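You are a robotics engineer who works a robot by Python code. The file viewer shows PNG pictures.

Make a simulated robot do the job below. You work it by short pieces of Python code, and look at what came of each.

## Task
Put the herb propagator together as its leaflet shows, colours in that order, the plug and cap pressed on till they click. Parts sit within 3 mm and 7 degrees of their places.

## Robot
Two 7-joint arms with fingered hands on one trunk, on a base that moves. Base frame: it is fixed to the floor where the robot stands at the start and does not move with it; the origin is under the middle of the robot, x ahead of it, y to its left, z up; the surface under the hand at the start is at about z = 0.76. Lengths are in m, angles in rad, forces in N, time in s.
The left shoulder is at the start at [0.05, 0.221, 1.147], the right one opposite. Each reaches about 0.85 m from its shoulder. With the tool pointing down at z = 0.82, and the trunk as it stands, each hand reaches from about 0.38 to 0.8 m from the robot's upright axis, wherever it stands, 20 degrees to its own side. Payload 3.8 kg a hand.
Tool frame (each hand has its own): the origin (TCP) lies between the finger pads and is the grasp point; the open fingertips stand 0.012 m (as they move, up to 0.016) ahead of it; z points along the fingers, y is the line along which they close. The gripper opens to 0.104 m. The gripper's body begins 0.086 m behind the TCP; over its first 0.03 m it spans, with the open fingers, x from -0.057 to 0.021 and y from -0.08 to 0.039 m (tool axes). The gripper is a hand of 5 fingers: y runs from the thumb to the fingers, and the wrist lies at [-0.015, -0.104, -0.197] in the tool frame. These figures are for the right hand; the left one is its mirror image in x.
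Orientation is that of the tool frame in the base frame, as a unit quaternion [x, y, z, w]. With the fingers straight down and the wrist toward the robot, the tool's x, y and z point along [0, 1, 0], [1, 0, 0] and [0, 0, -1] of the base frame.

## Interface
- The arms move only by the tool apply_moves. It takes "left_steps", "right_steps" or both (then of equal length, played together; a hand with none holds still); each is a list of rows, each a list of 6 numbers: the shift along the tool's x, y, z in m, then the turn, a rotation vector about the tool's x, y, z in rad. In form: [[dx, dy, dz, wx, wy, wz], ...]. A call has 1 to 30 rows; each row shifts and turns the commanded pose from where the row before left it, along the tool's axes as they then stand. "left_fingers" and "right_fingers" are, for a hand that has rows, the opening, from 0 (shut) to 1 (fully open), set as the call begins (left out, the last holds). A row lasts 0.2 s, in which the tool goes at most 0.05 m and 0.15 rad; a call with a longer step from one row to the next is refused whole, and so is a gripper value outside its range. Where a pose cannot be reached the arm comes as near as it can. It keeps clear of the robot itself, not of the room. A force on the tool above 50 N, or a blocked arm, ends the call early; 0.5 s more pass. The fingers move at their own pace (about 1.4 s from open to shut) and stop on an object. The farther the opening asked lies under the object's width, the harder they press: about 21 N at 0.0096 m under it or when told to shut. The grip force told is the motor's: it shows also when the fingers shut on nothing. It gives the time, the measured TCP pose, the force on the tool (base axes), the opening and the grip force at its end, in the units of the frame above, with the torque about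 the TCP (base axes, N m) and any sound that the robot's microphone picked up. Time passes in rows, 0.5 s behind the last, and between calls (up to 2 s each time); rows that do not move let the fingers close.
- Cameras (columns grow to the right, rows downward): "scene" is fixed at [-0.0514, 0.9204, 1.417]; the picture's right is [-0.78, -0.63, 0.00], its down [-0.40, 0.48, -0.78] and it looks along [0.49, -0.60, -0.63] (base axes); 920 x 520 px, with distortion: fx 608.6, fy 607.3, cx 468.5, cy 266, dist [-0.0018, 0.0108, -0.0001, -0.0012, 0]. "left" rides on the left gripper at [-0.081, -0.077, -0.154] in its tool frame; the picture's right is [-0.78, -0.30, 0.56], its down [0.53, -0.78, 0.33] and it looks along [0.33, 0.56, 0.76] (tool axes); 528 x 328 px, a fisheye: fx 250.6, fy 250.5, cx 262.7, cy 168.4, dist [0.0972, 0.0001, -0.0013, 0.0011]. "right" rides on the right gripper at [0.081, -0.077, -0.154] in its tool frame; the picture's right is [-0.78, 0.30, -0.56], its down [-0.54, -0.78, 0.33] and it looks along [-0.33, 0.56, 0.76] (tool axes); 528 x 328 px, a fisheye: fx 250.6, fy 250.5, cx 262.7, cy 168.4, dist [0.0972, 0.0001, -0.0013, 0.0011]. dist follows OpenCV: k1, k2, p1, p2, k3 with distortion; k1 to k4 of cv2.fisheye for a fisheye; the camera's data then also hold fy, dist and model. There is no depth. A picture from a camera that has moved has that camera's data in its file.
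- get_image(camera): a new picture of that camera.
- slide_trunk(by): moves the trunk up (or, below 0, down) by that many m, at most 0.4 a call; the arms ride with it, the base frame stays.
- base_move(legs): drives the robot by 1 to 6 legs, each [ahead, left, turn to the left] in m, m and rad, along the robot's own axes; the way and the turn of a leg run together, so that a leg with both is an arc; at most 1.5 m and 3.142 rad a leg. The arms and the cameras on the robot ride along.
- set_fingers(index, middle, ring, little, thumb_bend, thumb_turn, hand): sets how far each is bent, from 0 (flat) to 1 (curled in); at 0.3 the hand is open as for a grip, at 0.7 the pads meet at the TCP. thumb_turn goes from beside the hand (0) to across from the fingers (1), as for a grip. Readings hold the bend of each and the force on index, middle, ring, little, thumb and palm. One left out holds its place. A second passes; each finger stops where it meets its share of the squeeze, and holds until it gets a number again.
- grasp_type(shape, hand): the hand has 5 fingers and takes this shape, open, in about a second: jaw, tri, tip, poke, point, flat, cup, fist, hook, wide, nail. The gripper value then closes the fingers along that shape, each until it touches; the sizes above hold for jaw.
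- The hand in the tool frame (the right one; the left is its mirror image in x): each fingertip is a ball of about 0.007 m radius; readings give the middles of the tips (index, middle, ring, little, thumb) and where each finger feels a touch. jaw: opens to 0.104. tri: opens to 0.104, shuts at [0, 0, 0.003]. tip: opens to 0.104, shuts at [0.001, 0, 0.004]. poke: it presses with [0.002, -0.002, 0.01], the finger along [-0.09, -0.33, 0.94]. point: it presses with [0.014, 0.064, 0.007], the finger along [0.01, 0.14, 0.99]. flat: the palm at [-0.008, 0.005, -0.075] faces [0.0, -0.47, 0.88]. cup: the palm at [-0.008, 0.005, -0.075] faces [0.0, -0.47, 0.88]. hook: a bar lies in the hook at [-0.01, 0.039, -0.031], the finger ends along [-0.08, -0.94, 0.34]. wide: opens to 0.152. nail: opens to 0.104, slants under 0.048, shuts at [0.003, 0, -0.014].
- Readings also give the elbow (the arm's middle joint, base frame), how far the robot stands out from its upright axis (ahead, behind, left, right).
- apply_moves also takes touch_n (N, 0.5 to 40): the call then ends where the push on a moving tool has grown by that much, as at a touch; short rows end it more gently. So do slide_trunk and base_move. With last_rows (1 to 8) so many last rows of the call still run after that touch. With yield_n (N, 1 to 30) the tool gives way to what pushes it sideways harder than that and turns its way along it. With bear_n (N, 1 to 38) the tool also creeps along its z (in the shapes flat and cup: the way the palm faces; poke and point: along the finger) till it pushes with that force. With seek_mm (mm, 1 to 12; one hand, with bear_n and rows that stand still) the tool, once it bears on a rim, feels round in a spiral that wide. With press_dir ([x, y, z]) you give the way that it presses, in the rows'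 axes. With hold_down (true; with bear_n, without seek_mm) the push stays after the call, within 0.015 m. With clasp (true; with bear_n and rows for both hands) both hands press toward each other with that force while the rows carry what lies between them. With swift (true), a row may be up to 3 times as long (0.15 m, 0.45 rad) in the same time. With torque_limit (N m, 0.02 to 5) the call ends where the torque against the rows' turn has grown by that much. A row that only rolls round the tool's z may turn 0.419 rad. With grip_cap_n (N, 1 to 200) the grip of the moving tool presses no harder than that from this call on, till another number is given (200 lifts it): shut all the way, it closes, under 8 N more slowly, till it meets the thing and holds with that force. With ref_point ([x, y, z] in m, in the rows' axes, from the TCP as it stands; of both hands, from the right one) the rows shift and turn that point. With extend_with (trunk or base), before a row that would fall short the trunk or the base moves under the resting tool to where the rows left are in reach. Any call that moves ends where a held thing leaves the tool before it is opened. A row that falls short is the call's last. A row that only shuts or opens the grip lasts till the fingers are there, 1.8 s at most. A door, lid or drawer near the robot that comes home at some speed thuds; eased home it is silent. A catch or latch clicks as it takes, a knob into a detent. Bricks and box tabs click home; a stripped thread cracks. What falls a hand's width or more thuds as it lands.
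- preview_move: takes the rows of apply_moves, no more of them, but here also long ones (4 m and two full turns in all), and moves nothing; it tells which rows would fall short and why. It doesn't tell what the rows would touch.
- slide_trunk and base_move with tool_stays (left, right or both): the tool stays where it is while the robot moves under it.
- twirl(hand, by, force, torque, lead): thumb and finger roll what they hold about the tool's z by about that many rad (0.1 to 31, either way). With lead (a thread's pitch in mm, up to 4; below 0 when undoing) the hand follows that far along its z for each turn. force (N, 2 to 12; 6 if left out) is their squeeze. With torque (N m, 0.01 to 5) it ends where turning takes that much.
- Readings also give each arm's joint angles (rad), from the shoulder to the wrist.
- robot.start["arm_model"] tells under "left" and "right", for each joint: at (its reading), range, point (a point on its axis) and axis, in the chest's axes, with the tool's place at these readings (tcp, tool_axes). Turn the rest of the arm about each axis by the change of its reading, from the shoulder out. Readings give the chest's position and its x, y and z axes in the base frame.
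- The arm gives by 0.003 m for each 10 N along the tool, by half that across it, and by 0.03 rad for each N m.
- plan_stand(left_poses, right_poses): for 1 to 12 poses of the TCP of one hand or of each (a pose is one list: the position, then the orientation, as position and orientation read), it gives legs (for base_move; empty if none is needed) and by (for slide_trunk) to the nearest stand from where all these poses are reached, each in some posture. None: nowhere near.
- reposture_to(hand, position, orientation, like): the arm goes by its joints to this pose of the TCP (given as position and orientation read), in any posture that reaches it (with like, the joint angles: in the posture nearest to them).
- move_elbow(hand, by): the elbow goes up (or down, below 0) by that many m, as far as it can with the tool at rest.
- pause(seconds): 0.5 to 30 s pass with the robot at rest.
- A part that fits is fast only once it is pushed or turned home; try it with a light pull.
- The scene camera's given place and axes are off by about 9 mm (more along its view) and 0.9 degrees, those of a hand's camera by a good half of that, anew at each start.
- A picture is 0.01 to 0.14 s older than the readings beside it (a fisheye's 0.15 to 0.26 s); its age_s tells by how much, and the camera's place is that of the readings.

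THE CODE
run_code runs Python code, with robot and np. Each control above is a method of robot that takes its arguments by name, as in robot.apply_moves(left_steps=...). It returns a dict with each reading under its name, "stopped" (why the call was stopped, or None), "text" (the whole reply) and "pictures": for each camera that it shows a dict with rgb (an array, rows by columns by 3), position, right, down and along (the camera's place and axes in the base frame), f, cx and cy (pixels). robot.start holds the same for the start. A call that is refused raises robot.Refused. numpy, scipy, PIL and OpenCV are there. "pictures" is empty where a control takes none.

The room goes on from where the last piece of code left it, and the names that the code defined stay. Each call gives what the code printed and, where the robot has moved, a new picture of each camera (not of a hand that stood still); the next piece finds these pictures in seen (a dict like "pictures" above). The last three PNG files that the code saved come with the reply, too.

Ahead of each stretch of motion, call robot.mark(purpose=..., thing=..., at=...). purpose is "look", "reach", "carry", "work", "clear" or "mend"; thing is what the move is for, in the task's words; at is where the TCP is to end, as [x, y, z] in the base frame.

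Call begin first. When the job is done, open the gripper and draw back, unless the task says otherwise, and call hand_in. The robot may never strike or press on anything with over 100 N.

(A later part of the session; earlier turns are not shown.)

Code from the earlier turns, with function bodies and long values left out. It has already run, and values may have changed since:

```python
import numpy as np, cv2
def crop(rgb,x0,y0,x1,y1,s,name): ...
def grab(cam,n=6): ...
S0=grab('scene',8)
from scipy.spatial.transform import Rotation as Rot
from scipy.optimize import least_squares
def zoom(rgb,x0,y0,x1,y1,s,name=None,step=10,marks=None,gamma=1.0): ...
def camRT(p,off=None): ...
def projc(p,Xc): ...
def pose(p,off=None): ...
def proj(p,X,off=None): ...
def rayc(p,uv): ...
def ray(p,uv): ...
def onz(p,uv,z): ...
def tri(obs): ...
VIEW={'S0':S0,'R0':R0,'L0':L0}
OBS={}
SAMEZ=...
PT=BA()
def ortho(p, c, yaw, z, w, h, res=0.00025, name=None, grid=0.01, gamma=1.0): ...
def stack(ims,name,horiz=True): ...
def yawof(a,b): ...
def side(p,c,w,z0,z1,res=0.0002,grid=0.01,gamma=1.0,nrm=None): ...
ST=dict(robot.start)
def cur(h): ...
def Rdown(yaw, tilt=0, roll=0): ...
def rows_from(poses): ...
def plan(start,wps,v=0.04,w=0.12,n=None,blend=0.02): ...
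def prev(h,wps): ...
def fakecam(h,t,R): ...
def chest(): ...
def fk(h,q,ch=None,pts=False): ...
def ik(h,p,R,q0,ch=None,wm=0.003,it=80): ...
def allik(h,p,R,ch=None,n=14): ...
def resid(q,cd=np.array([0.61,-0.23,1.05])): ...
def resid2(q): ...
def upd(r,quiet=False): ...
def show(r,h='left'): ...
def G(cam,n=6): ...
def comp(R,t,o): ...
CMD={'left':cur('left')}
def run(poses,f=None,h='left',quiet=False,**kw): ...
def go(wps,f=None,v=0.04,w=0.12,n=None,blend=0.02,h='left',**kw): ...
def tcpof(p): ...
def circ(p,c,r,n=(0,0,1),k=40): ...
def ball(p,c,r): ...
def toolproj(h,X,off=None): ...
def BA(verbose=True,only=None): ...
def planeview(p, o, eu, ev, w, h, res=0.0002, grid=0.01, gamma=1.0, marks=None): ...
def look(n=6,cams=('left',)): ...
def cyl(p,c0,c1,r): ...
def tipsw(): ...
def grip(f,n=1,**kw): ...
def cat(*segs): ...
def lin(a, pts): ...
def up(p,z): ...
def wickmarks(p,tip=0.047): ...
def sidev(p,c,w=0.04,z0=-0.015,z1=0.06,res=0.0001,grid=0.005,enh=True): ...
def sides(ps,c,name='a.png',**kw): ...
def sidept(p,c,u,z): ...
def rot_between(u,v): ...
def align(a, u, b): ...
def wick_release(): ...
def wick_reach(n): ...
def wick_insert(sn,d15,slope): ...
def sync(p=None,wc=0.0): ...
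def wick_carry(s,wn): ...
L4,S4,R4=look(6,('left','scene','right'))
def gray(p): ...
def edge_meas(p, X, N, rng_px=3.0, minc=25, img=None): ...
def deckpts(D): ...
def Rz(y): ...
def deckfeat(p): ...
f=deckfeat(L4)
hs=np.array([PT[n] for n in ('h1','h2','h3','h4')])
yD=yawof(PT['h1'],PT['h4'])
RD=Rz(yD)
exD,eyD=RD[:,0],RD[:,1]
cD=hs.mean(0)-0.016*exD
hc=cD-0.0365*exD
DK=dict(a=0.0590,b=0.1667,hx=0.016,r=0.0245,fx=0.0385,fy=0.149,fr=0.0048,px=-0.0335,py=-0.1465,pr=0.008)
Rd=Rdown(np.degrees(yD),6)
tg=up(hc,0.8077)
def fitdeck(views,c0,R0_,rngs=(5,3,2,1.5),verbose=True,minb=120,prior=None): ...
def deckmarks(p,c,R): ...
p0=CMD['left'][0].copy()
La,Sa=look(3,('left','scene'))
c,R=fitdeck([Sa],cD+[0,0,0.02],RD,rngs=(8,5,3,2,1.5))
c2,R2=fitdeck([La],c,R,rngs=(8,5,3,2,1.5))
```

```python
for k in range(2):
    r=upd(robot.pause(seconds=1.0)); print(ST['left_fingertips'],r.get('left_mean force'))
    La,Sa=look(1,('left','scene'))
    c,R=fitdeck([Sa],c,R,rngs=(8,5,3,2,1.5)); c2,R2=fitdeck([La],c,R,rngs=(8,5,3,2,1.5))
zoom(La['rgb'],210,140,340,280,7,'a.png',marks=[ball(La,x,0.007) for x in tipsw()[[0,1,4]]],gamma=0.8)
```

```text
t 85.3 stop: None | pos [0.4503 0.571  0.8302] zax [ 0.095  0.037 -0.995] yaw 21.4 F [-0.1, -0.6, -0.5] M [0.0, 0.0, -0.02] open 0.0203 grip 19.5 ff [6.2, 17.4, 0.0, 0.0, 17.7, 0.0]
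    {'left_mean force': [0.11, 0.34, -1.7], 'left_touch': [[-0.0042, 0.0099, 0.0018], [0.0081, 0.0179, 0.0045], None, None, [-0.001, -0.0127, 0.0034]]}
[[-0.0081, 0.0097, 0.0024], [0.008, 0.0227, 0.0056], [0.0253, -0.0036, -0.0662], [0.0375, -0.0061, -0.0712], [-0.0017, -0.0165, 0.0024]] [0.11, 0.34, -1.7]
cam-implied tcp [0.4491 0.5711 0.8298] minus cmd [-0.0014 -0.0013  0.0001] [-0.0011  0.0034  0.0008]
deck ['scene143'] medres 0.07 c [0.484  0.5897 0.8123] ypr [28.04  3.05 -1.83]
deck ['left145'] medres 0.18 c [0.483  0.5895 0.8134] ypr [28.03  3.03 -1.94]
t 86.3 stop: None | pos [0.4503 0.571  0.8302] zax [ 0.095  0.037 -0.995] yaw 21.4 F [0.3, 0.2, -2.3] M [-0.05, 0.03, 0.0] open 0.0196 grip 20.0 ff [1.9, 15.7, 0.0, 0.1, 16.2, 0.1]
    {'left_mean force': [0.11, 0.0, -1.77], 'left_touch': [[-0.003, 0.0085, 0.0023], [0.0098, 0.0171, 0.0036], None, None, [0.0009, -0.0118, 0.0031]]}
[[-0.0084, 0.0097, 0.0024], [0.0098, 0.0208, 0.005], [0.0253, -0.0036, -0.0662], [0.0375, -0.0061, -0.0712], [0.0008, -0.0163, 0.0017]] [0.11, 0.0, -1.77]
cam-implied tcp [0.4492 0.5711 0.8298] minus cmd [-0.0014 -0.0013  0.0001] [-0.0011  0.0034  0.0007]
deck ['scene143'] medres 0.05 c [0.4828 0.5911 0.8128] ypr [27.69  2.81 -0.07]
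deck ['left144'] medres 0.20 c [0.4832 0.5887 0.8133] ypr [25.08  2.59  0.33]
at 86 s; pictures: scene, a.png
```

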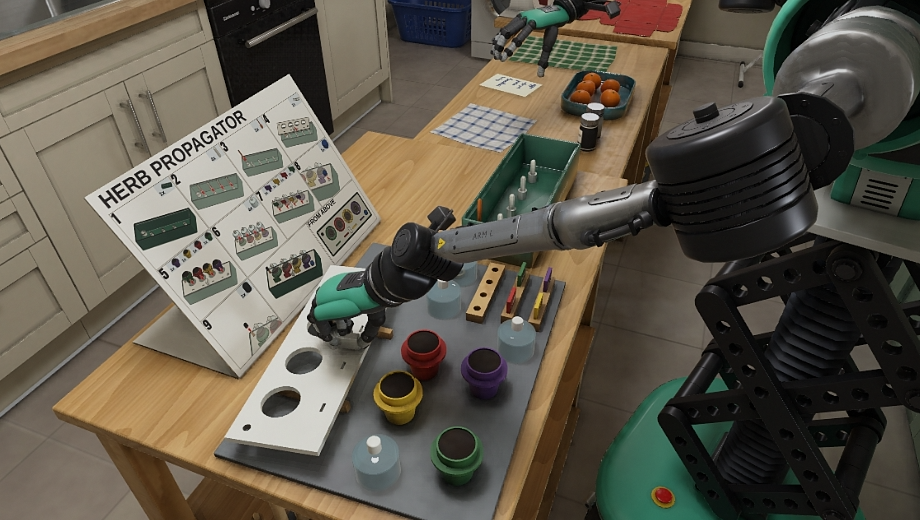

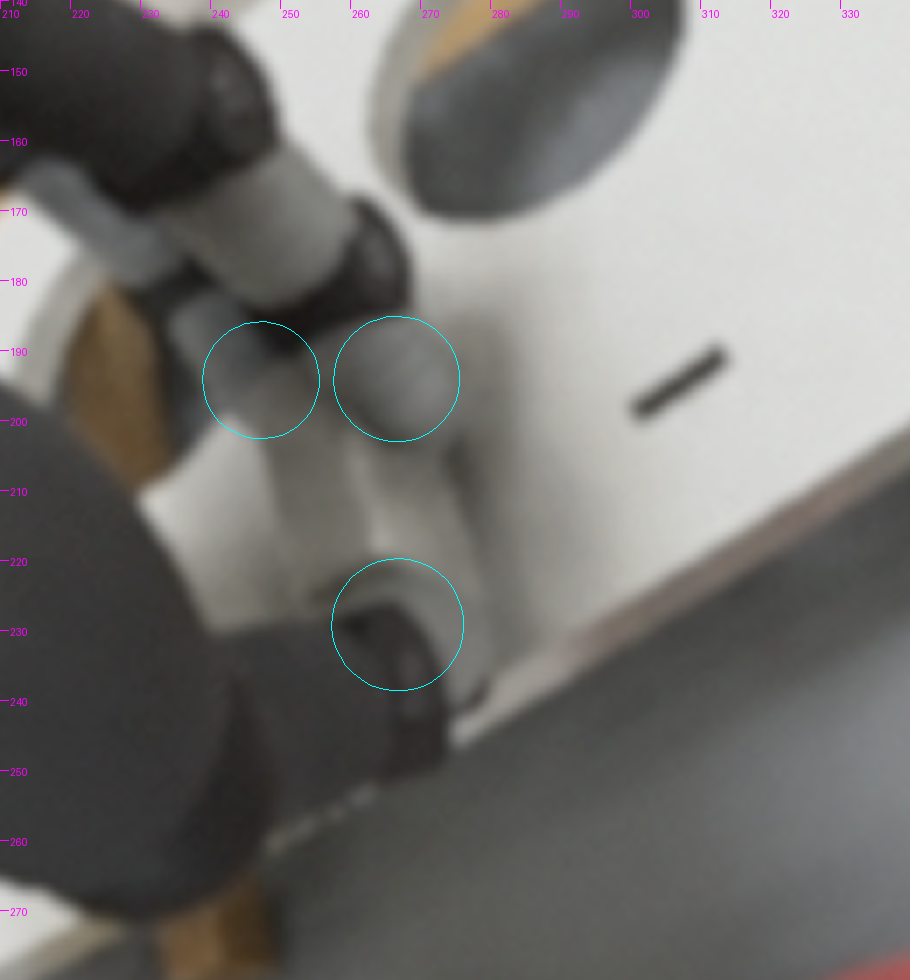

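```python
ser=[]
for k in range(16):
    p=G('scene',1); p['RT']=S0['RT']; ser.append(p)
for p in ser: c,R=fitdeck([p],c,R,rngs=(8,5,3,2))
```

```text
deck ['scene145'] medres 0.06 c [0.483  0.591  0.8126] ypr [27.69  2.78 -0.08]
deck ['scene145'] medres 0.06 c [0.483  0.591  0.8126] ypr [27.69  2.78 -0.08]
deck ['scene145'] medres 0.05 c [0.483  0.591  0.8126] ypr [27.69  2.79 -0.08]
deck ['scene145'] medres 0.06 c [0.483  0.591  0.8126] ypr [27.68  2.78 -0.08]
deck ['scene145'] medres 0.06 c [0.483  0.591  0.8126] ypr [27.69  2.78 -0.08]
deck ['scene145'] medres 0.05 c [0.483  0.591  0.8126] ypr [27.69  2.79 -0.08]
deck ['scene145'] medres 0.06 c [0.483  0.591  0.8126] ypr [27.69  2.78 -0.08]
deck ['scene145'] medres 0.05 c [0.483  0.591  0.8126] ypr [27.69  2.78 -0.08]
deck ['scene145'] medres 0.05 c [0.483  0.591  0.8126] ypr [27.69  2.79 -0.08]
deck ['scene145'] medres 0.06 c [0.483  0.591  0.8126] ypr [27.69  2.78 -0.08]
deck ['scene145'] medres 0.05 c [0.483  0.591  0.8126] ypr [27.69  2.79 -0.08]
deck ['scene145'] medres 0.06 c [0.483  0.591  0.8126] ypr [27.69  2.78 -0.08]
deck ['scene145'] medres 0.06 c [0.483  0.591  0.8126] ypr [27.69  2.78 -0.08]
deck ['scene145'] medres 0.05 c [0.483  0.591  0.8126] ypr [27.69  2.78 -0.08]
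deck ['scene145'] medres 0.05 c [0.483  0.591  0.8126] ypr [27.68  2.78 -0.08]
deck ['scene145'] medres 0.05 c [0.483  0.591  0.8126] ypr [27.69  2.79 -0.08]
at 86 s; pictures: none, as the robot has not moved
```

```python
for k in range(5):
    r=upd(robot.pause(seconds=0.5),True); print(r['t'],ST['left_finger forces'],np.array(ST['left_fingertips'])[[0,1,4]].ravel())
    La=G('left',1); Sa=G('scene',1); Sa['RT']=S0['RT']
    c2,R2=fitdeck([La],c,R,rngs=(10,8,5,3,2)); c,R=fitdeck([Sa],c,R,rngs=(8,5,3,2)); print('  ages',La['age_s'],Sa['age_s'])
```

```text
86.8 [2.1, 16.0, 0.0, 0.1, 16.5, 0.1] [-0.0084  0.0097  0.0024  0.0104  0.0211  0.0063  0.0008 -0.0163  0.0017]
deck ['left145'] medres 0.16 c [0.4816 0.5922 0.8135] ypr [29.54  2.64  0.75]
deck ['scene141'] medres 0.07 c [0.4819 0.5929 0.8129] ypr [29.76  2.91  2.09]
  ages 0.23 0.028
87.3 [1.9, 16.0, 0.0, 0.0, 16.4, 0.0] [-0.0084  0.0097  0.0024  0.0104  0.0211  0.0063  0.0008 -0.0163  0.0017]
deck ['left145'] medres 0.17 c [0.4815 0.5924 0.8134] ypr [29.73  2.76  1.74]
deck ['scene144'] medres 0.06 c [0.4824 0.5926 0.8125] ypr [29.69  2.8   1.22]
  ages 0.239 0.037
87.8 [2.0, 17.5, 0.1, 0.0, 17.5, 0.1] [-0.0084  0.0097  0.0024  0.0104  0.021   0.0039  0.0008 -0.0163  0.0017]
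deck ['left146'] medres 0.17 c [0.4815 0.5924 0.8134] ypr [29.71  2.76  1.61]
deck ['scene144'] medres 0.08 c [0.4822 0.5926 0.8129] ypr [29.55  2.73  1.55]
  ages 0.214 0.046
88.3 [2.2, 17.8, 0.0, 0.1, 17.6, 0.0] [-0.0092  0.0101  0.0029  0.0104  0.021   0.0039  0.0008 -0.0163  0.0017]
deck ['left142'] medres 0.17 c [0.4814 0.5913 0.8144] ypr [28.4   2.32  2.59]
deck ['scene138'] medres 0.06 c [0.4818 0.5922 0.8137] ypr [28.39  2.49  2.92]
  ages 0.223 0.055
88.9 [2.1, 17.8, 0.1, 0.0, 17.5, 0.0] [-0.0092  0.0101  0.0029  0.0104  0.021   0.0039  0.0008 -0.0163  0.0017]
deck ['left142'] medres 0.15 c [0.4815 0.5914 0.8141] ypr [28.38  2.37  2.99]
deck ['scene139'] medres 0.05 c [0.4823 0.5918 0.8132] ypr [28.32  2.36  2.5 ]
  ages 0.232 0.031
at 89 s; pictures: scene
```

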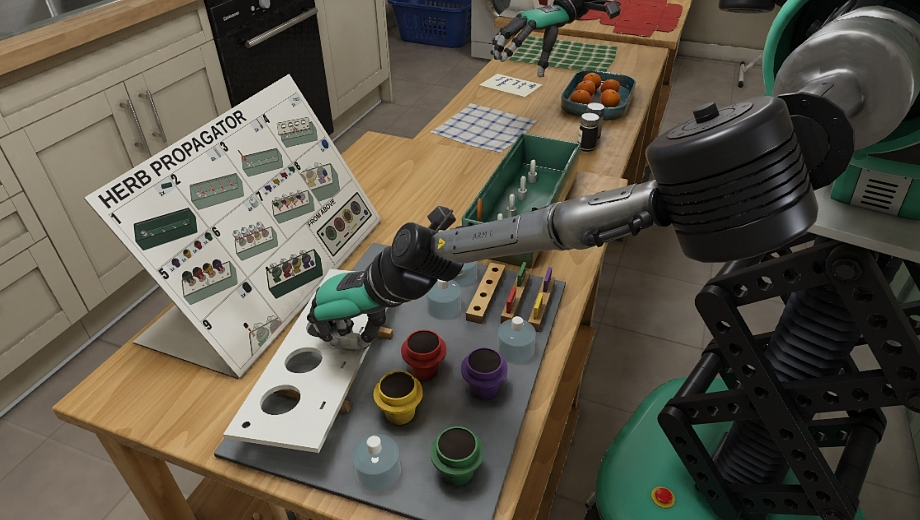

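```python
sync(La,0.3)
p0=CMD['left'][0].copy()
robot.mark(purpose='mend',thing='deck',at=up(p0,0.8075).tolist())
run(lin(CMD['left'],[up(p0,z) for z in (0.822,0.814,0.8095,0.8072)]))
p0=CMD['left'][0].copy()
run(lin(CMD['left'],[p0,p0+[0,0,0.008],p0+[0,0,0.022],p0+[0,0,0.036]]),f=0.44)
r=upd(robot.grasp_type(shape='tip',hand='left'))
La,Sa=look(1,('left','scene'))
c,R=fitdeck([Sa],cD+[-0.002,0.004,0],Rz(np.radians(27)),rngs=(10,8,5,3,2,1.5)); c2,R2=fitdeck([La],c,R,rngs=(5,3,2,1.5))
zoom(Sa['rgb'],200,240,440,480,4,'a.png',marks=deckmarks(Sa,c,R))
```

```text
t 89.9 stop: None | pos [0.4504 0.5738 0.8077] zax [ 0.095  0.037 -0.995] yaw 21.4 F [-1.0, -0.5, -0.8] M [-0.01, 0.0, 0.02] open 0.02 grip 20.3 ff [3.3, 18.4, 0.0, 0.0, 17.5, 0.0]
    {'left_touch': [[-0.0033, 0.0097, 0.0025], [0.0101, 0.0175, 0.0021], None, None, [0.001, -0.0115, 0.0033]], "left joints allow a turn about the tool's z of": [0.0, -2.618]}
    cmd [0.45   0.5715 0.8072] meas-cmd [0.0004 0.0023 0.0005] [-0.0005  0.0002  0.    ]
t 92.7 stop: None | pos [0.451  0.5717 0.8412] zax [ 0.095  0.037 -0.995] yaw 21.4 F [0.5, 0.1, -0.1] M [0.0, 0.02, 0.0] open 0.0473 grip 0.1 ff [0.0, 0.0, 0.0, 0.0, 0.0, 0.0]
    {"left joints allow a turn about the tool's z of": [0.0, -2.793]}
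    cmd [0.45   0.5715 0.8432] meas-cmd [ 0.001   0.0002 -0.002 ] [-0.0005  0.0002  0.    ]
t 93.6 stop: None | pos [0.451  0.5718 0.8412] zax [ 0.095  0.037 -0.995] yaw 21.4 F [0.4, -0.3, 0.1] M [-0.03, -0.03, -0.01] open 0.0967 grip 0.1 ff [0.1, 0.0, 0.0, 0.0, 0.1, 0.0]
cam-implied tcp [0.4509 0.572  0.8415] minus cmd [ 0.001   0.0005 -0.0017] [ 0.0013 -0.0011  0.0002]
deck ['scene142'] medres 0.06 c [0.4824 0.5932 0.7922] ypr [28.06 -0.01  0.02]
deck ['left160'] medres 0.17 c [0.4839 0.5932 0.7921] ypr [28.05 -0.3   0.08]
at 94 s; pictures: scene, left, a.png
```

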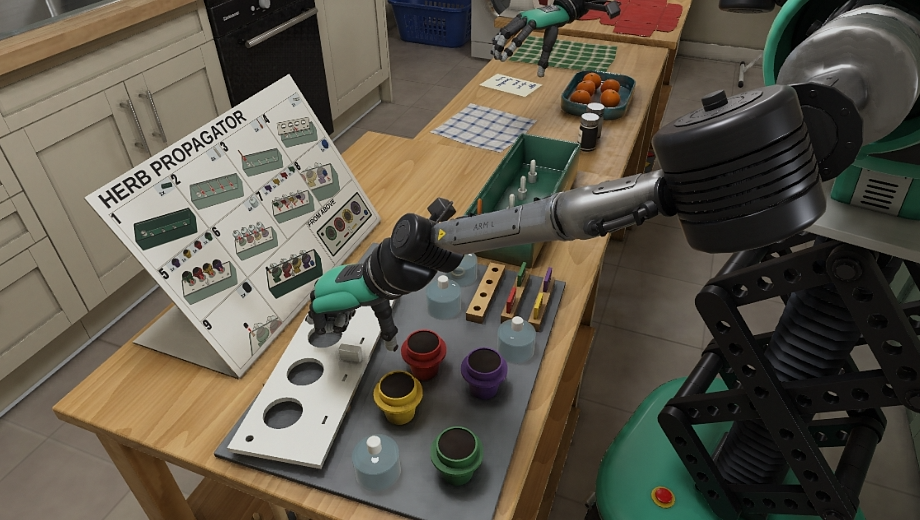

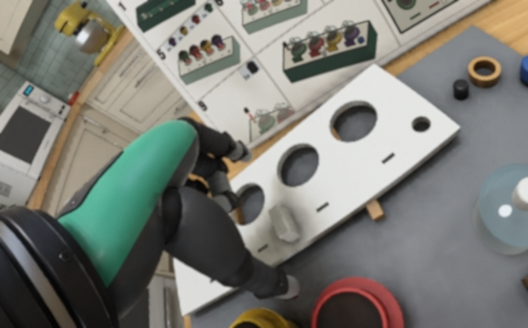

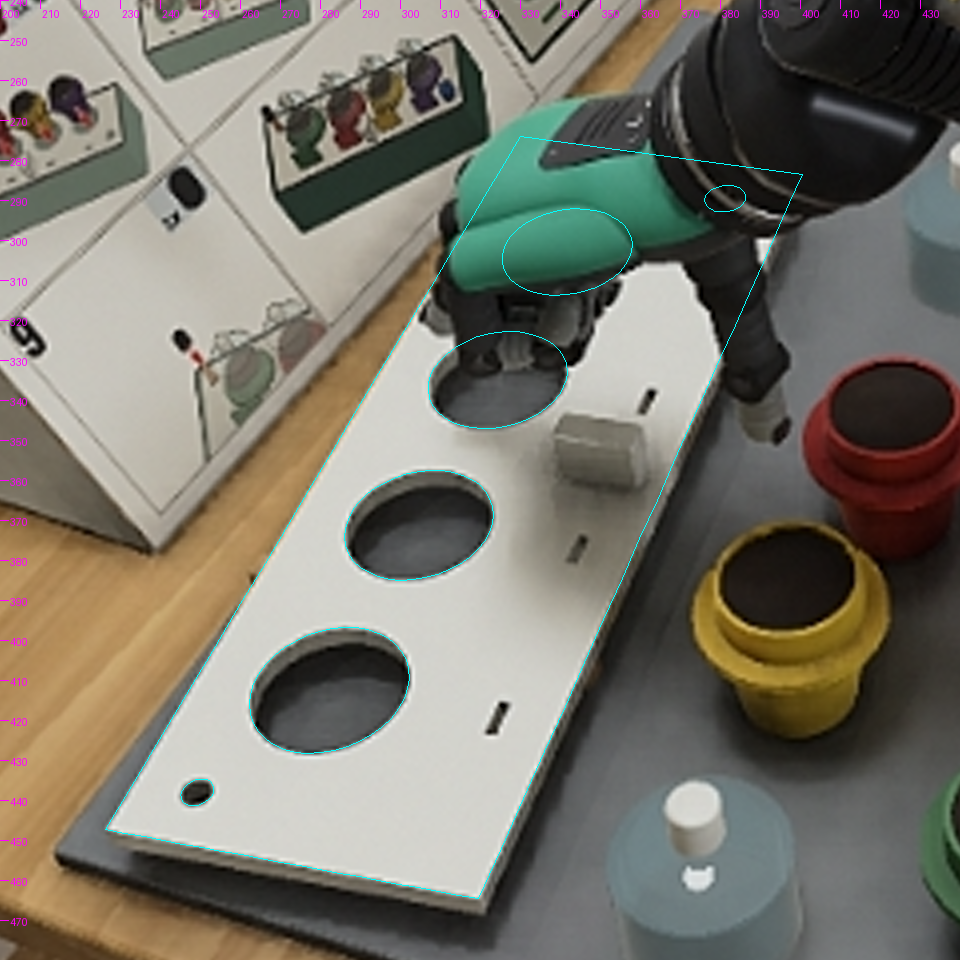

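```python
CMD['left']=(np.array([0.4497,0.5718,0.8416]),CMD['left'][1])
cD=np.array([0.4828,0.5932,0.7919]); RD=Rz(np.radians(28.06)); exD,eyD=RD[:,0],RD[:,1]
hc=cD-0.0365*exD
Rd=Rdown(28.06,6); tg=up(hc+0.0008*eyD,0.8077)
robot.mark(purpose='reach',thing='deck',at=tg.tolist())
go([(up(tg,0.834),Rd),(tg,Rd)],f=0.42,n=7,blend=0.004)
La,Sa=look(2,('left','scene'))
print(ST['left_fingertips'])
c2,R2=fitdeck([La],cD,RD); t,R=tcpof(La); print('tcp in deck',R2.T@(t-c2),'tips in deck',(t+np.array(ST['left_fingertips'])[[0,4]]@R.T-c2)@R2)
zoom(La['rgb'],210,140,340,280,7,'a.png',marks=[ball(La,x,0.007) for x in (t+np.array(ST['left_fingertips'])[[0,4]]@R.T)]+[proj(La,c2+np.array([[0.015,0.005,0.02],[0.015,-0.005,0.02],[-0.015,-0.005,0.02],[-0.015,0.005,0.02],[0.015,0.005,0.02]])@R2.T-0.0365*R2[:,0])],gamma=0.8)
zoom(Sa['rgb'],290,290,410,390,8,'b.png',gamma=0.7)
```

```text
t 95.7 stop: None | pos [0.4506 0.577  0.809 ] zax [ 0.089  0.047 -0.995] yaw 28.0 F [-0.6, -0.8, 0.7] M [0.01, -0.01, -0.01] open 0.0439 grip 0.1 ff [0.0, 0.0, 0.0, 0.0, 0.0, 0.1]
    {"left joints allow a turn about the tool's z of": [0.175, -2.443]}
    cmd [0.4502 0.5767 0.8077] meas-cmd [0.0004 0.0003 0.0013] [-0.0022  0.0035 -0.0005]
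cam-implied tcp [0.4511 0.5763 0.8079] minus cmd [ 0.0009 -0.0004  0.0002] [-0.0021  0.003  -0.0007]
[[-0.0004, 0.0288, 0.0041], [0.0097, -0.0041, -0.0471], [0.0252, -0.0079, -0.0561], [0.0368, -0.0087, -0.0614], [0.0002, -0.0287, 0.0029]]
deck ['left139'] medres 0.19 c [0.4838 0.5928 0.7919] ypr [28.02 -0.2   0.15]
tcp in deck [-0.0365  0.0009  0.0161] tips in deck [[-0.0075  0.0005  0.0148]
 [-0.0648  0.0011  0.0104]]
at 96 s; pictures: scene, left, a.png, b.png
```

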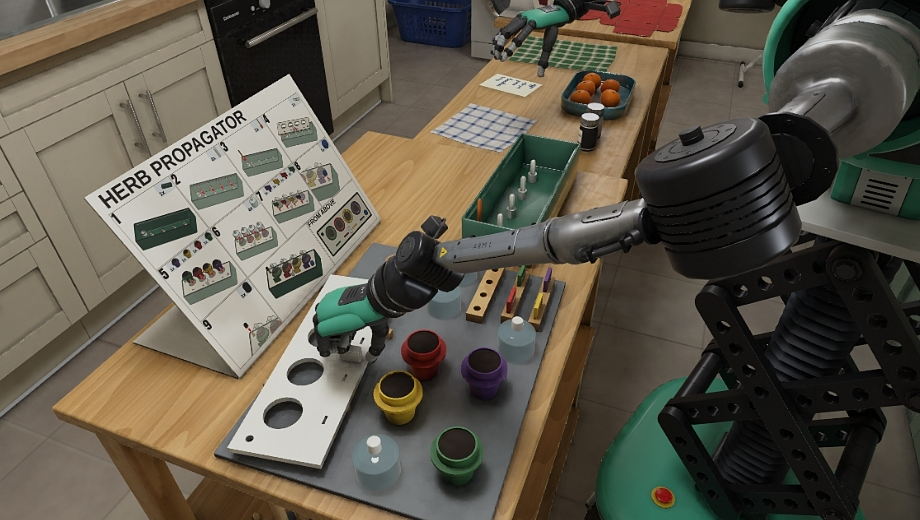

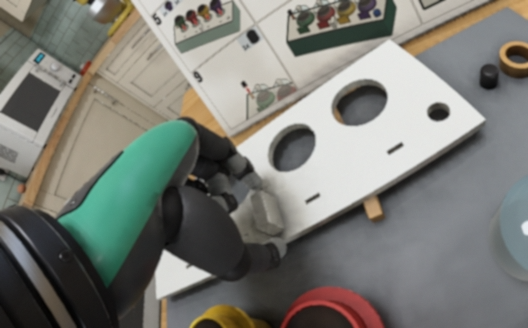

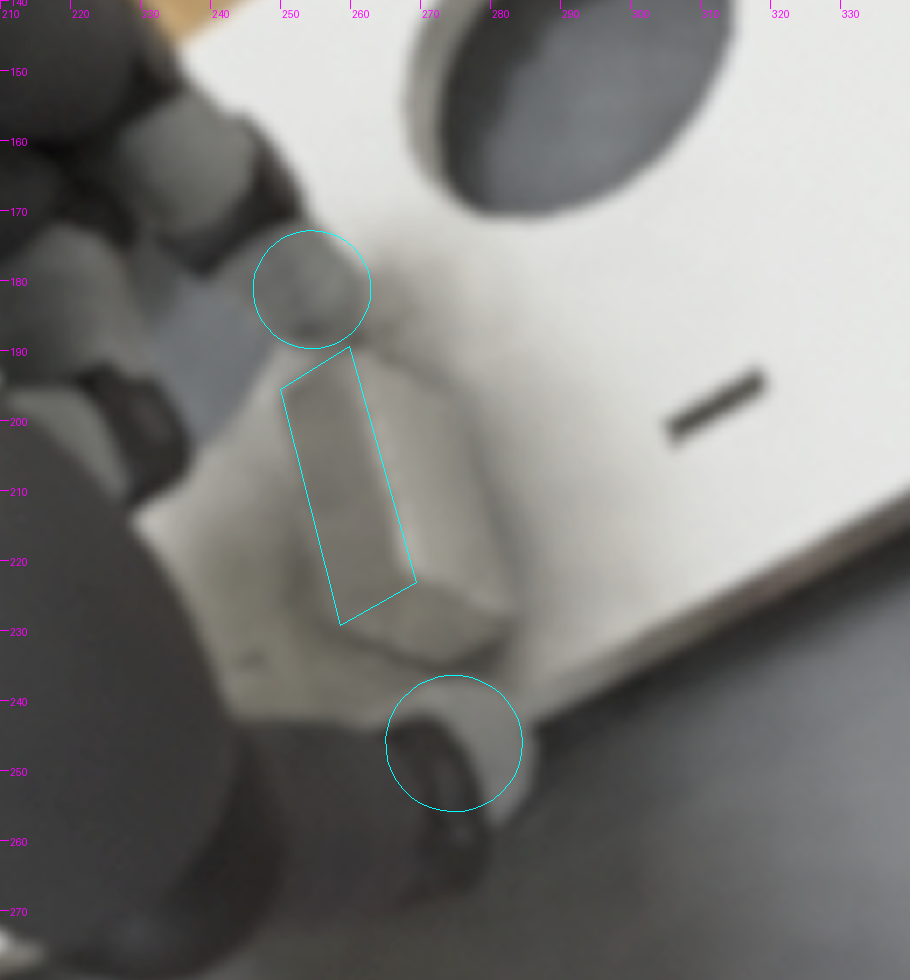

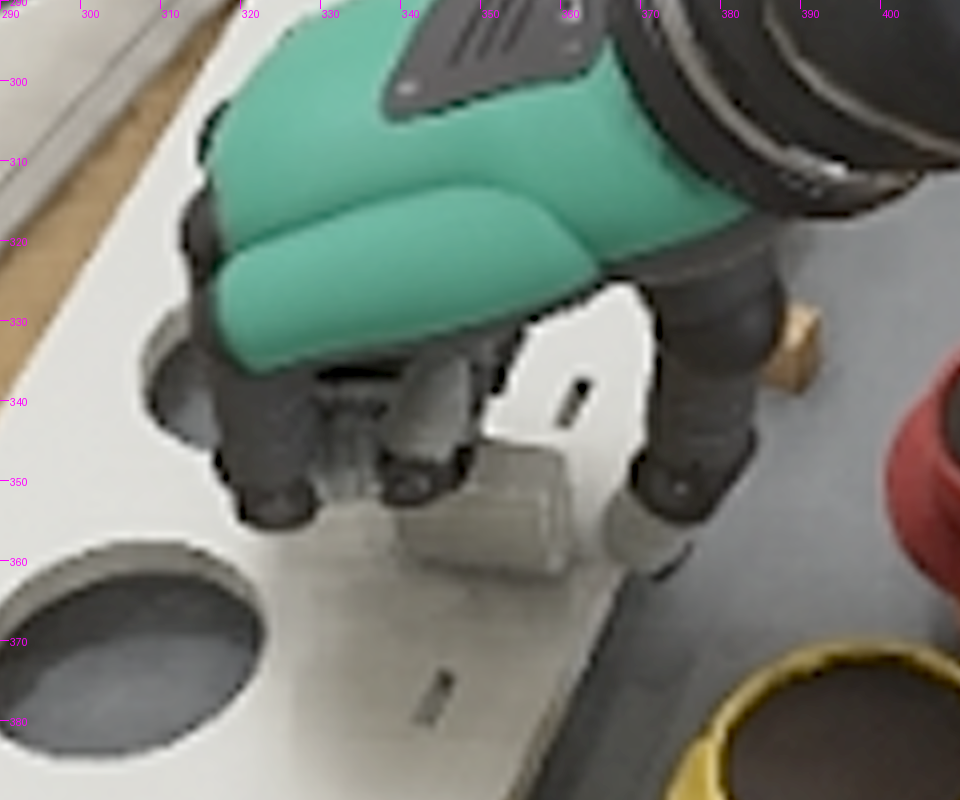

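```python
r=grip(0.0,grip_cap_n=18); print(ST['left_fingertips'])
p0=CMD['left'][0].copy()
robot.mark(purpose='carry',thing='deck',at=[0.471,0.071,0.851])
run(lin(CMD['left'],[p0+[0,0,0.003],p0+[0,0,0.009],p0+[0,0,0.017],p0+[0,0,0.025]])); print(ST['left_fingertips'])
La,Sa=look(1,('left','scene'))
c,R=fitdeck([Sa],cD+[0,0,0.024],RD,rngs=(10,8,5,3,2,1.5)); c2,R2=fitdeck([La],c,R,rngs=(8,5,3,2,1.5))
for k in range(2):
    r=upd(robot.pause(seconds=0.7),True); print(r['t'],ST['left_finger forces'],np.array(ST['left_fingertips'])[[0,4]].ravel())
    La=G('left',1); Sa=G('scene',1); Sa['RT']=S0['RT']
    c2,R2=fitdeck([La],c,R,rngs=(10,8,5,3,2)); c,R=fitdeck([Sa],c,R,rngs=(8,5,3,2))
```

```text
t 97.0 stop: None | pos [0.4506 0.5773 0.8091] zax [ 0.089  0.047 -0.995] yaw 28.0 F [-0.9, 0.2, 2.0] M [0.02, 0.02, 0.03] open 0.0267 grip 17.7 ff [12.1, 0.0, 0.1, 0.0, 11.9, 0.0]
    {'left_mean force': [0.12, -0.11, 0.29], 'left_touch': [[-0.0009, 0.0144, 0.0032], None, None, None, [-0.0002, -0.017, 0.0033]], "left joints allow a turn about the tool's z of": [0.175, -2.443]}
    cmd [0.4502 0.5767 0.8077] meas-cmd [0.0004 0.0006 0.0014] [-0.0022  0.0035 -0.0005]
[[-0.0009, 0.0174, 0.0035], [0.0081, -0.0035, -0.0491], [0.0243, -0.0067, -0.0574], [0.0357, -0.0077, -0.0642], [0.0005, -0.0201, 0.0032]]
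t 98.2 stop: None | pos [0.4507 0.5762 0.8338] zax [ 0.089  0.047 -0.995] yaw 28.0 F [0.2, 0.1, -1.3] M [-0.03, 0.05, -0.01] open 0.0246 grip 18.2 ff [16.0, 0.0, 0.0, 0.1, 16.1, 0.1]
    {'left_touch': [[0.0001, 0.0136, 0.0037], None, None, None, [-0.0003, -0.0156, 0.0033]], "left joints allow a turn about the tool's z of": [0.175, -2.618]}
    cmd [0.4502 0.5767 0.8327] meas-cmd [ 0.0005 -0.0005  0.0011] [-0.0022  0.0035 -0.0005]
[[-0.0001, 0.0183, 0.0039], [0.0077, -0.0033, -0.0579], [0.0246, -0.0054, -0.0647], [0.0368, -0.0065, -0.0695], [0.0005, -0.0201, 0.0032]]
cam-implied tcp [0.4509 0.5755 0.8343] minus cmd [ 0.0006 -0.0013  0.0016] [-0.0011  0.0048  0.0011]
deck ['scene142'] medres 0.07 c [0.4809 0.5928 0.817 ] ypr [27.95  0.1  -0.05]
deck ['left140'] medres 0.19 c [0.4821 0.5913 0.8178] ypr [27.99 -0.15  0.48]
98.9 [16.1, 0.0, 0.1, 0.0, 16.1, 0.0] [-0.0001  0.0183  0.0039  0.0005 -0.0201  0.0032]
deck ['left138'] medres 0.19 c [0.4822 0.5915 0.8175] ypr [27.95 -0.19  0.23]
deck ['scene137'] medres 0.07 c [0.4811 0.5931 0.8167] ypr [27.91  0.04  0.19]
99.6 [16.1, 0.1, 0.0, 0.0, 16.1, 0.0] [-0.0001  0.0183  0.0039  0.0005 -0.0201  0.0032]
deck ['left137'] medres 0.19 c [0.4822 0.5914 0.8175] ypr [27.96 -0.21  0.48]
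deck ['scene137'] medres 0.06 c [0.4812 0.5929 0.8164] ypr [27.87 -0.02  0.  ]
at 100 s; pictures: scene, left
```

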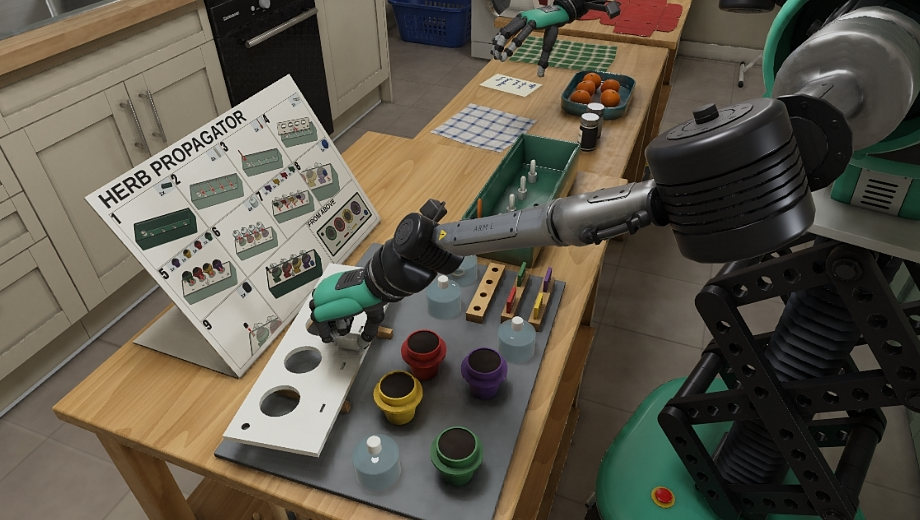

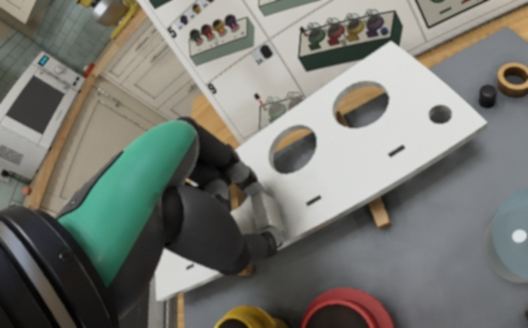

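```python
ss=np.array([PT[n] for n in ('s1','s2','s3','s4')]); yT=yawof(PT['s1'],PT['s4']); RT_=Rz(yT); exT,eyT=RT_[:,0],RT_[:,1]
cT=up(ss.mean(0)-0.016*exT,0.835); print(np.degrees(yT),cT,'float hole at',cT+RT_@[DK['fx'],DK['fy'],0],PT['ring'])
def objto(c,R,cg,Rg):
    t,Rt=CMD['left']; Q=Rg@R.T; return np.array(cg)+Q@(t-c),Q@Rt
def smooth(start,wps,n,blend=0.03):
    dense=plan(start,wps,n=400,blend=blend); x=np.linspace(0,1,n+1); u=x-np.sin(2*np.pi*x)/(2*np.pi)*0.9
    return [dense[int(round(k*400))] for k in u]
cN=(c+c2)/2+[-0.0003,0.0003,0]; RN=Rot.from_matrix([R,R2]).mean().as_matrix()
th,Rh=objto(cN,RN,up(cT,0.883),RT_)
p0,R0_=CMD['left']
path=smooth(CMD['left'],[(up(p0+(th-p0)*0.03,0.925),R0_),(up(th,0.925),Rh),(th,Rh)],28,0.03)
print(np.abs(np.array(rows_from(path))).max(0)); print(robot.preview_move(left_steps=rows_from(path))['text'])
```

```text
18.422292514886262 [0.506  0.0818 0.835 ] float hole at [0.4954 0.2353 0.835 ] [0.4957 0.2353 0.7848]
[0.0385 0.016  0.0195 0.0002 0.0018 0.0139]
every row is in reach
left fingertips at the last pose, as now bent (base frame): [[0.491, 0.077, 0.898], [0.463, 0.076, 0.959], [0.455, 0.092, 0.966], [0.449, 0.102, 0.969], [0.454, 0.064, 0.895]]
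at 100 s; pictures: scene
```

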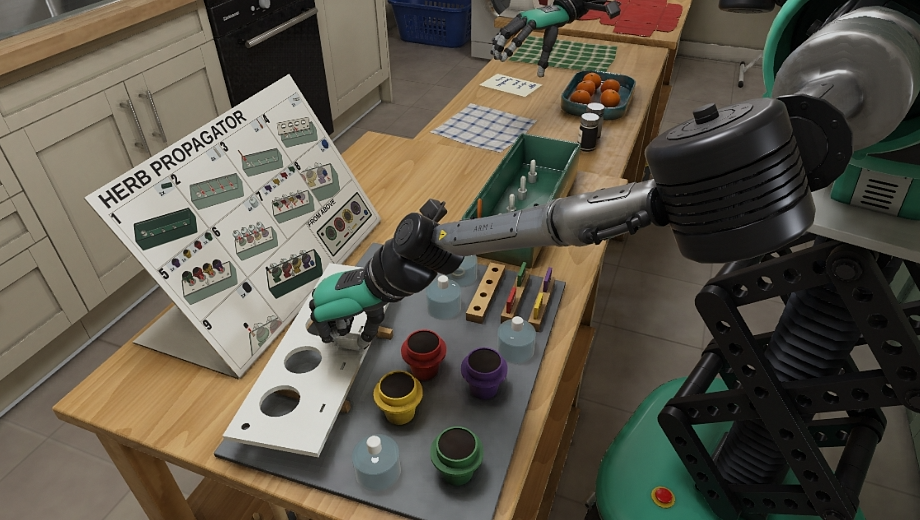

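```python
S5=G('scene',4); S5['RT']=S0['RT']; R5=look(6,('right',))
sides([R5,S5],up(PT['ring'],0.85),'c.png',z0=-0.02,z1=0.03,res=0.0001,w=0.03)
def smooth(start,wps,n,blend=0.03,ramp=4):
    dense=plan(start,wps,n=400,blend=blend); k=np.arange(n)+0.5
    sp=np.sin(np.pi/2*np.clip(np.minimum(k,n-k)/ramp,0,1))**1.5; u=np.r_[0,np.cumsum(sp)]/sp.sum()
    return [dense[int(round(k*400))] for k in u]
path=smooth(CMD['left'],[(up(p0+(th-p0)*0.03,0.93),R0_),(up(th,0.93),Rh),(th,Rh)],30,0.03)
print(np.linalg.norm(np.array(rows_from(path))[:,:3],axis=1).max())
robot.mark(purpose='carry',thing='deck',at=up(th,0.851).tolist())
run(path); print(ST['left_fingertips'])
La,Ra,Sa=look(2,('left','right','scene'))
c,R=fitdeck([La],up(cT,0.883),RT_,rngs=(10,8,5,3,2,1.5))
for p in (Ra,Sa): fitdeck([p],c,R,rngs=(5,3,2,1.5))
c3,R3=fitdeck([La,Ra,Sa],c,R,rngs=(3,2,1.5))
zoom(Sa['rgb'],440,90,620,250,6,'a.png',marks=deckmarks(Sa,c3,R3)); zoom(Ra['rgb'],0,0,200,250,4.5,'b.png',marks=deckmarks(Ra,c3,R3))
```

```text
0.024902572061986174
t 105.9 stop: None | pos [0.4741 0.0708 0.9001] zax [ 0.098  0.033 -0.995] yaw 18.6 F [-0.5, -0.1, -2.0] M [0.03, 0.05, -0.03] open 0.0237 grip 17.5 ff [17.0, 0.0, 0.0, 0.1, 17.0, 0.1]
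    {'left_touch': [[-0.0006, 0.0143, 0.0042], None, None, None, [0.0001, -0.0149, 0.0027]], "left joints allow a turn about the tool's z of": [4.363, -0.349]}
    cmd [0.4726 0.0715 0.8988] meas-cmd [ 0.0015 -0.0007  0.0013] [0.0044 0.0009 0.0002]
[[0.0002, 0.0186, 0.0038], [0.0079, -0.0019, -0.0591], [0.0248, -0.0039, -0.0655], [0.0368, -0.0065, -0.0695], [0.0, -0.0207, 0.002]]
cam-implied tcp [0.4731 0.0706 0.9004] minus cmd [ 0.0005 -0.0009  0.0016] [0.0009 0.     0.0006]
deck ['left135'] medres 0.14 c [0.5075 0.0809 0.8827] ypr [18.67  1.07  0.11]
deck ['right192'] medres 0.10 c [0.5085 0.0813 0.8834] ypr [18.54  1.56 -0.12]
deck ['scene170'] medres 0.08 c [0.5077 0.0823 0.8832] ypr [18.51  1.3  -0.48]
deck ['left115', 'right194', 'scene170'] medres 0.21 c [0.5082 0.0817 0.8827] ypr [18.58  1.25 -0.25]
at 106 s; pictures: scene, left, c.png, a.png, b.png
```

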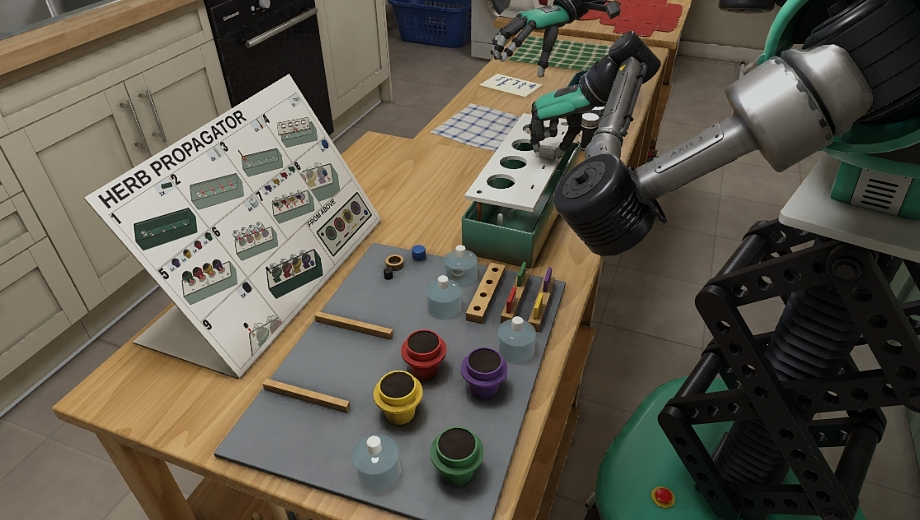

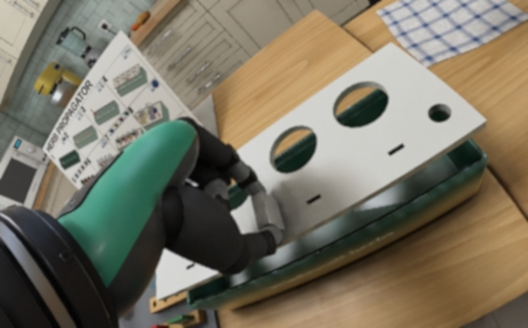

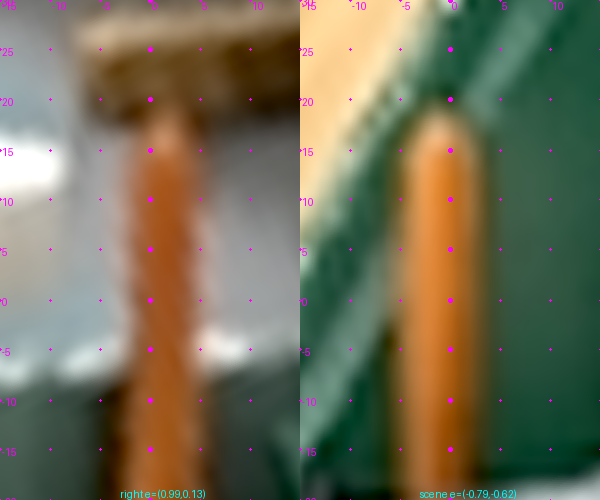

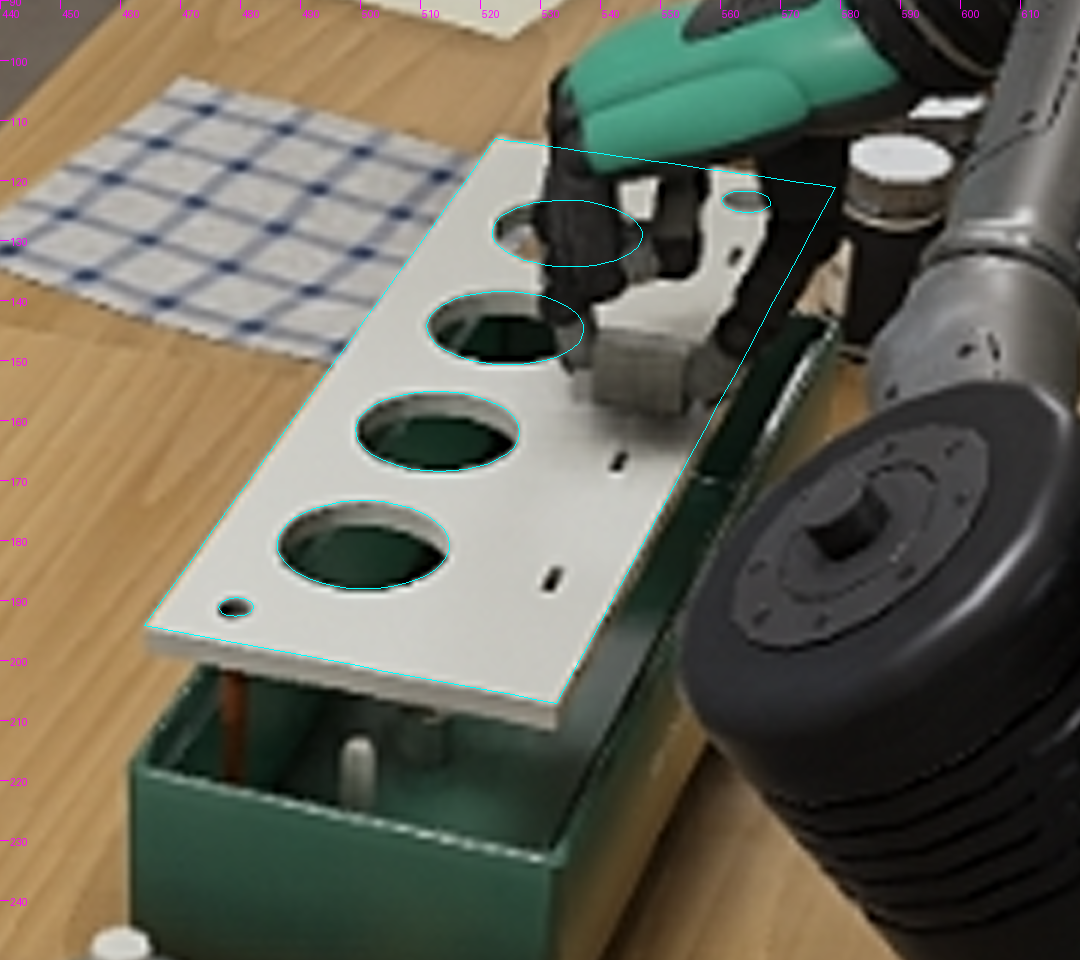

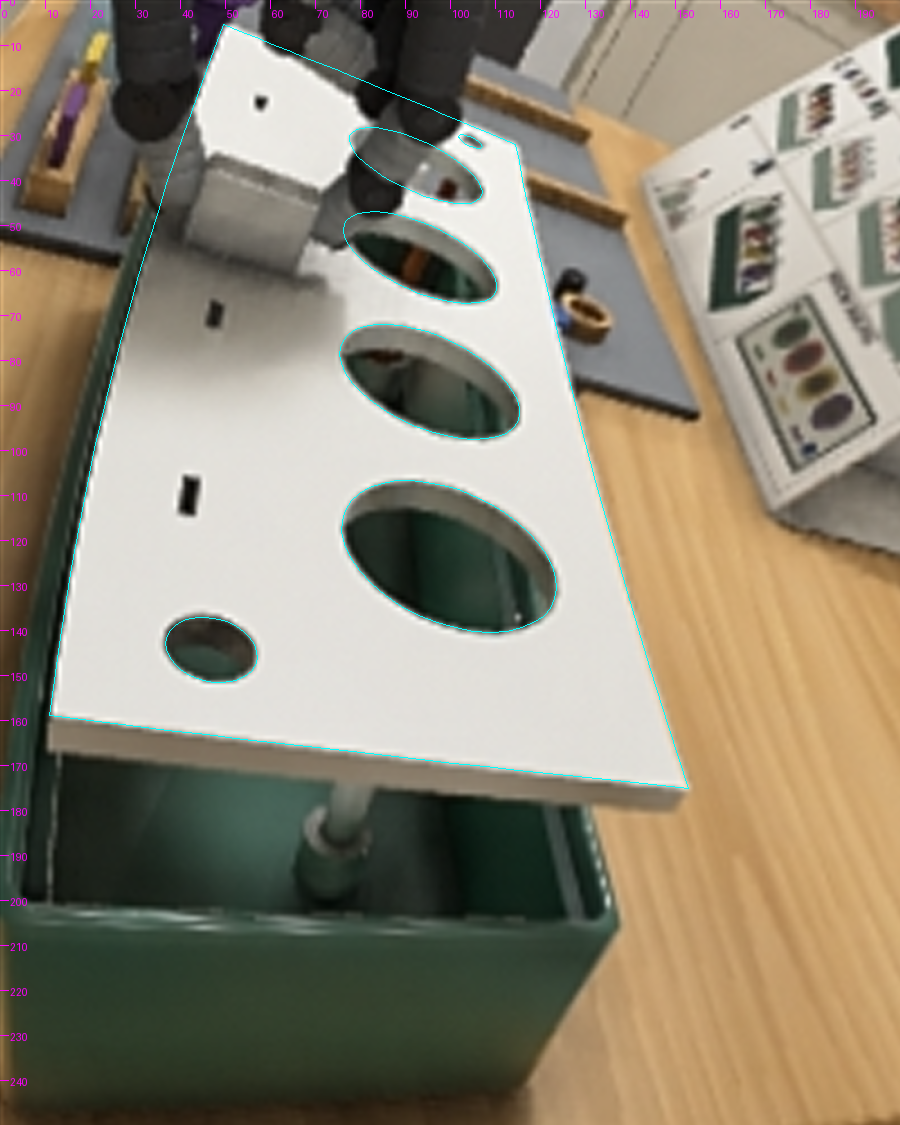

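```python
cN=np.array([0.5079,0.0817,0.8829]); RN=Rot.from_euler('ZYX',[18.55,1.3,-0.25],degrees=True).as_matrix()
t1,R1_=objto(cN,RN,up(cT+[0.0004,0,0],0.881),RT_)
a=plan(CMD['left'],[(t1,R1_)],n=2)
b=lin(a[-1],[t1-[0,0,d] for d in (0.003,0.007,0.011,0.015,0.02,0.025,0.029,0.032,0.034)])
r=run(cat(a,b),touch_n=2.5)
La,Ra,Sa=look(2,('left','right','scene'))
c,R=fitdeck([La],CMD['left'][0]+(cN-th),RT_,rngs=(10,8,5,3,2,1.5))
for p in (Ra,Sa): fitdeck([p],c,R,rngs=(5,3,2,1.5))
c3,R3=fitdeck([La,Ra,Sa],c,R,rngs=(3,2,1.5))
zoom(Sa['rgb'],440,110,600,250,7,'a.png',marks=deckmarks(Sa,c3,R3)); zoom(Ra['rgb'],0,0,170,230,5,'b.png',marks=deckmarks(Ra,c3,R3)); zoom(La['rgb'],140,30,528,328,3.3,'c.png')
```

```text
t 108.4 stop: None | pos [0.4722 0.0721 0.8629] zax [ 0.116  0.035 -0.993] yaw 18.5 F [0.6, 0.0, -1.6] M [-0.02, 0.05, 0.01] open 0.0234 grip 18.0 ff [16.6, 0.0, 0.1, 0.1, 16.5, 0.1]
    {'left_touch': [[-0.0005, 0.0143, 0.004], None, None, None, [-0.001, -0.0147, 0.003]], "left joints allow a turn about the tool's z of": [4.363, -0.524]}
    cmd [0.4707 0.0715 0.8621] meas-cmd [0.0015 0.0006 0.0008] [-0.0053  0.0026  0.0011]
cam-implied tcp [0.472  0.0721 0.8631] minus cmd [0.0012 0.0006 0.0011] [-0.0037  0.0034  0.0023]
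deck ['left137'] medres 0.14 c [0.5066 0.0828 0.846 ] ypr [20.12 -0.08 -0.45]
deck ['right190'] medres 0.11 c [0.5067 0.0814 0.8482] ypr [19.9   0.17 -0.62]
deck ['scene169'] medres 0.09 c [0.505  0.0847 0.8489] ypr [20.02  0.04 -0.54]
deck ['left136', 'right190', 'scene168'] medres 0.21 c [0.5063 0.0829 0.847 ] ypr [20.   -0.11 -0.38]
at 109 s; pictures: scene, left, a.png, b.png, c.png
```

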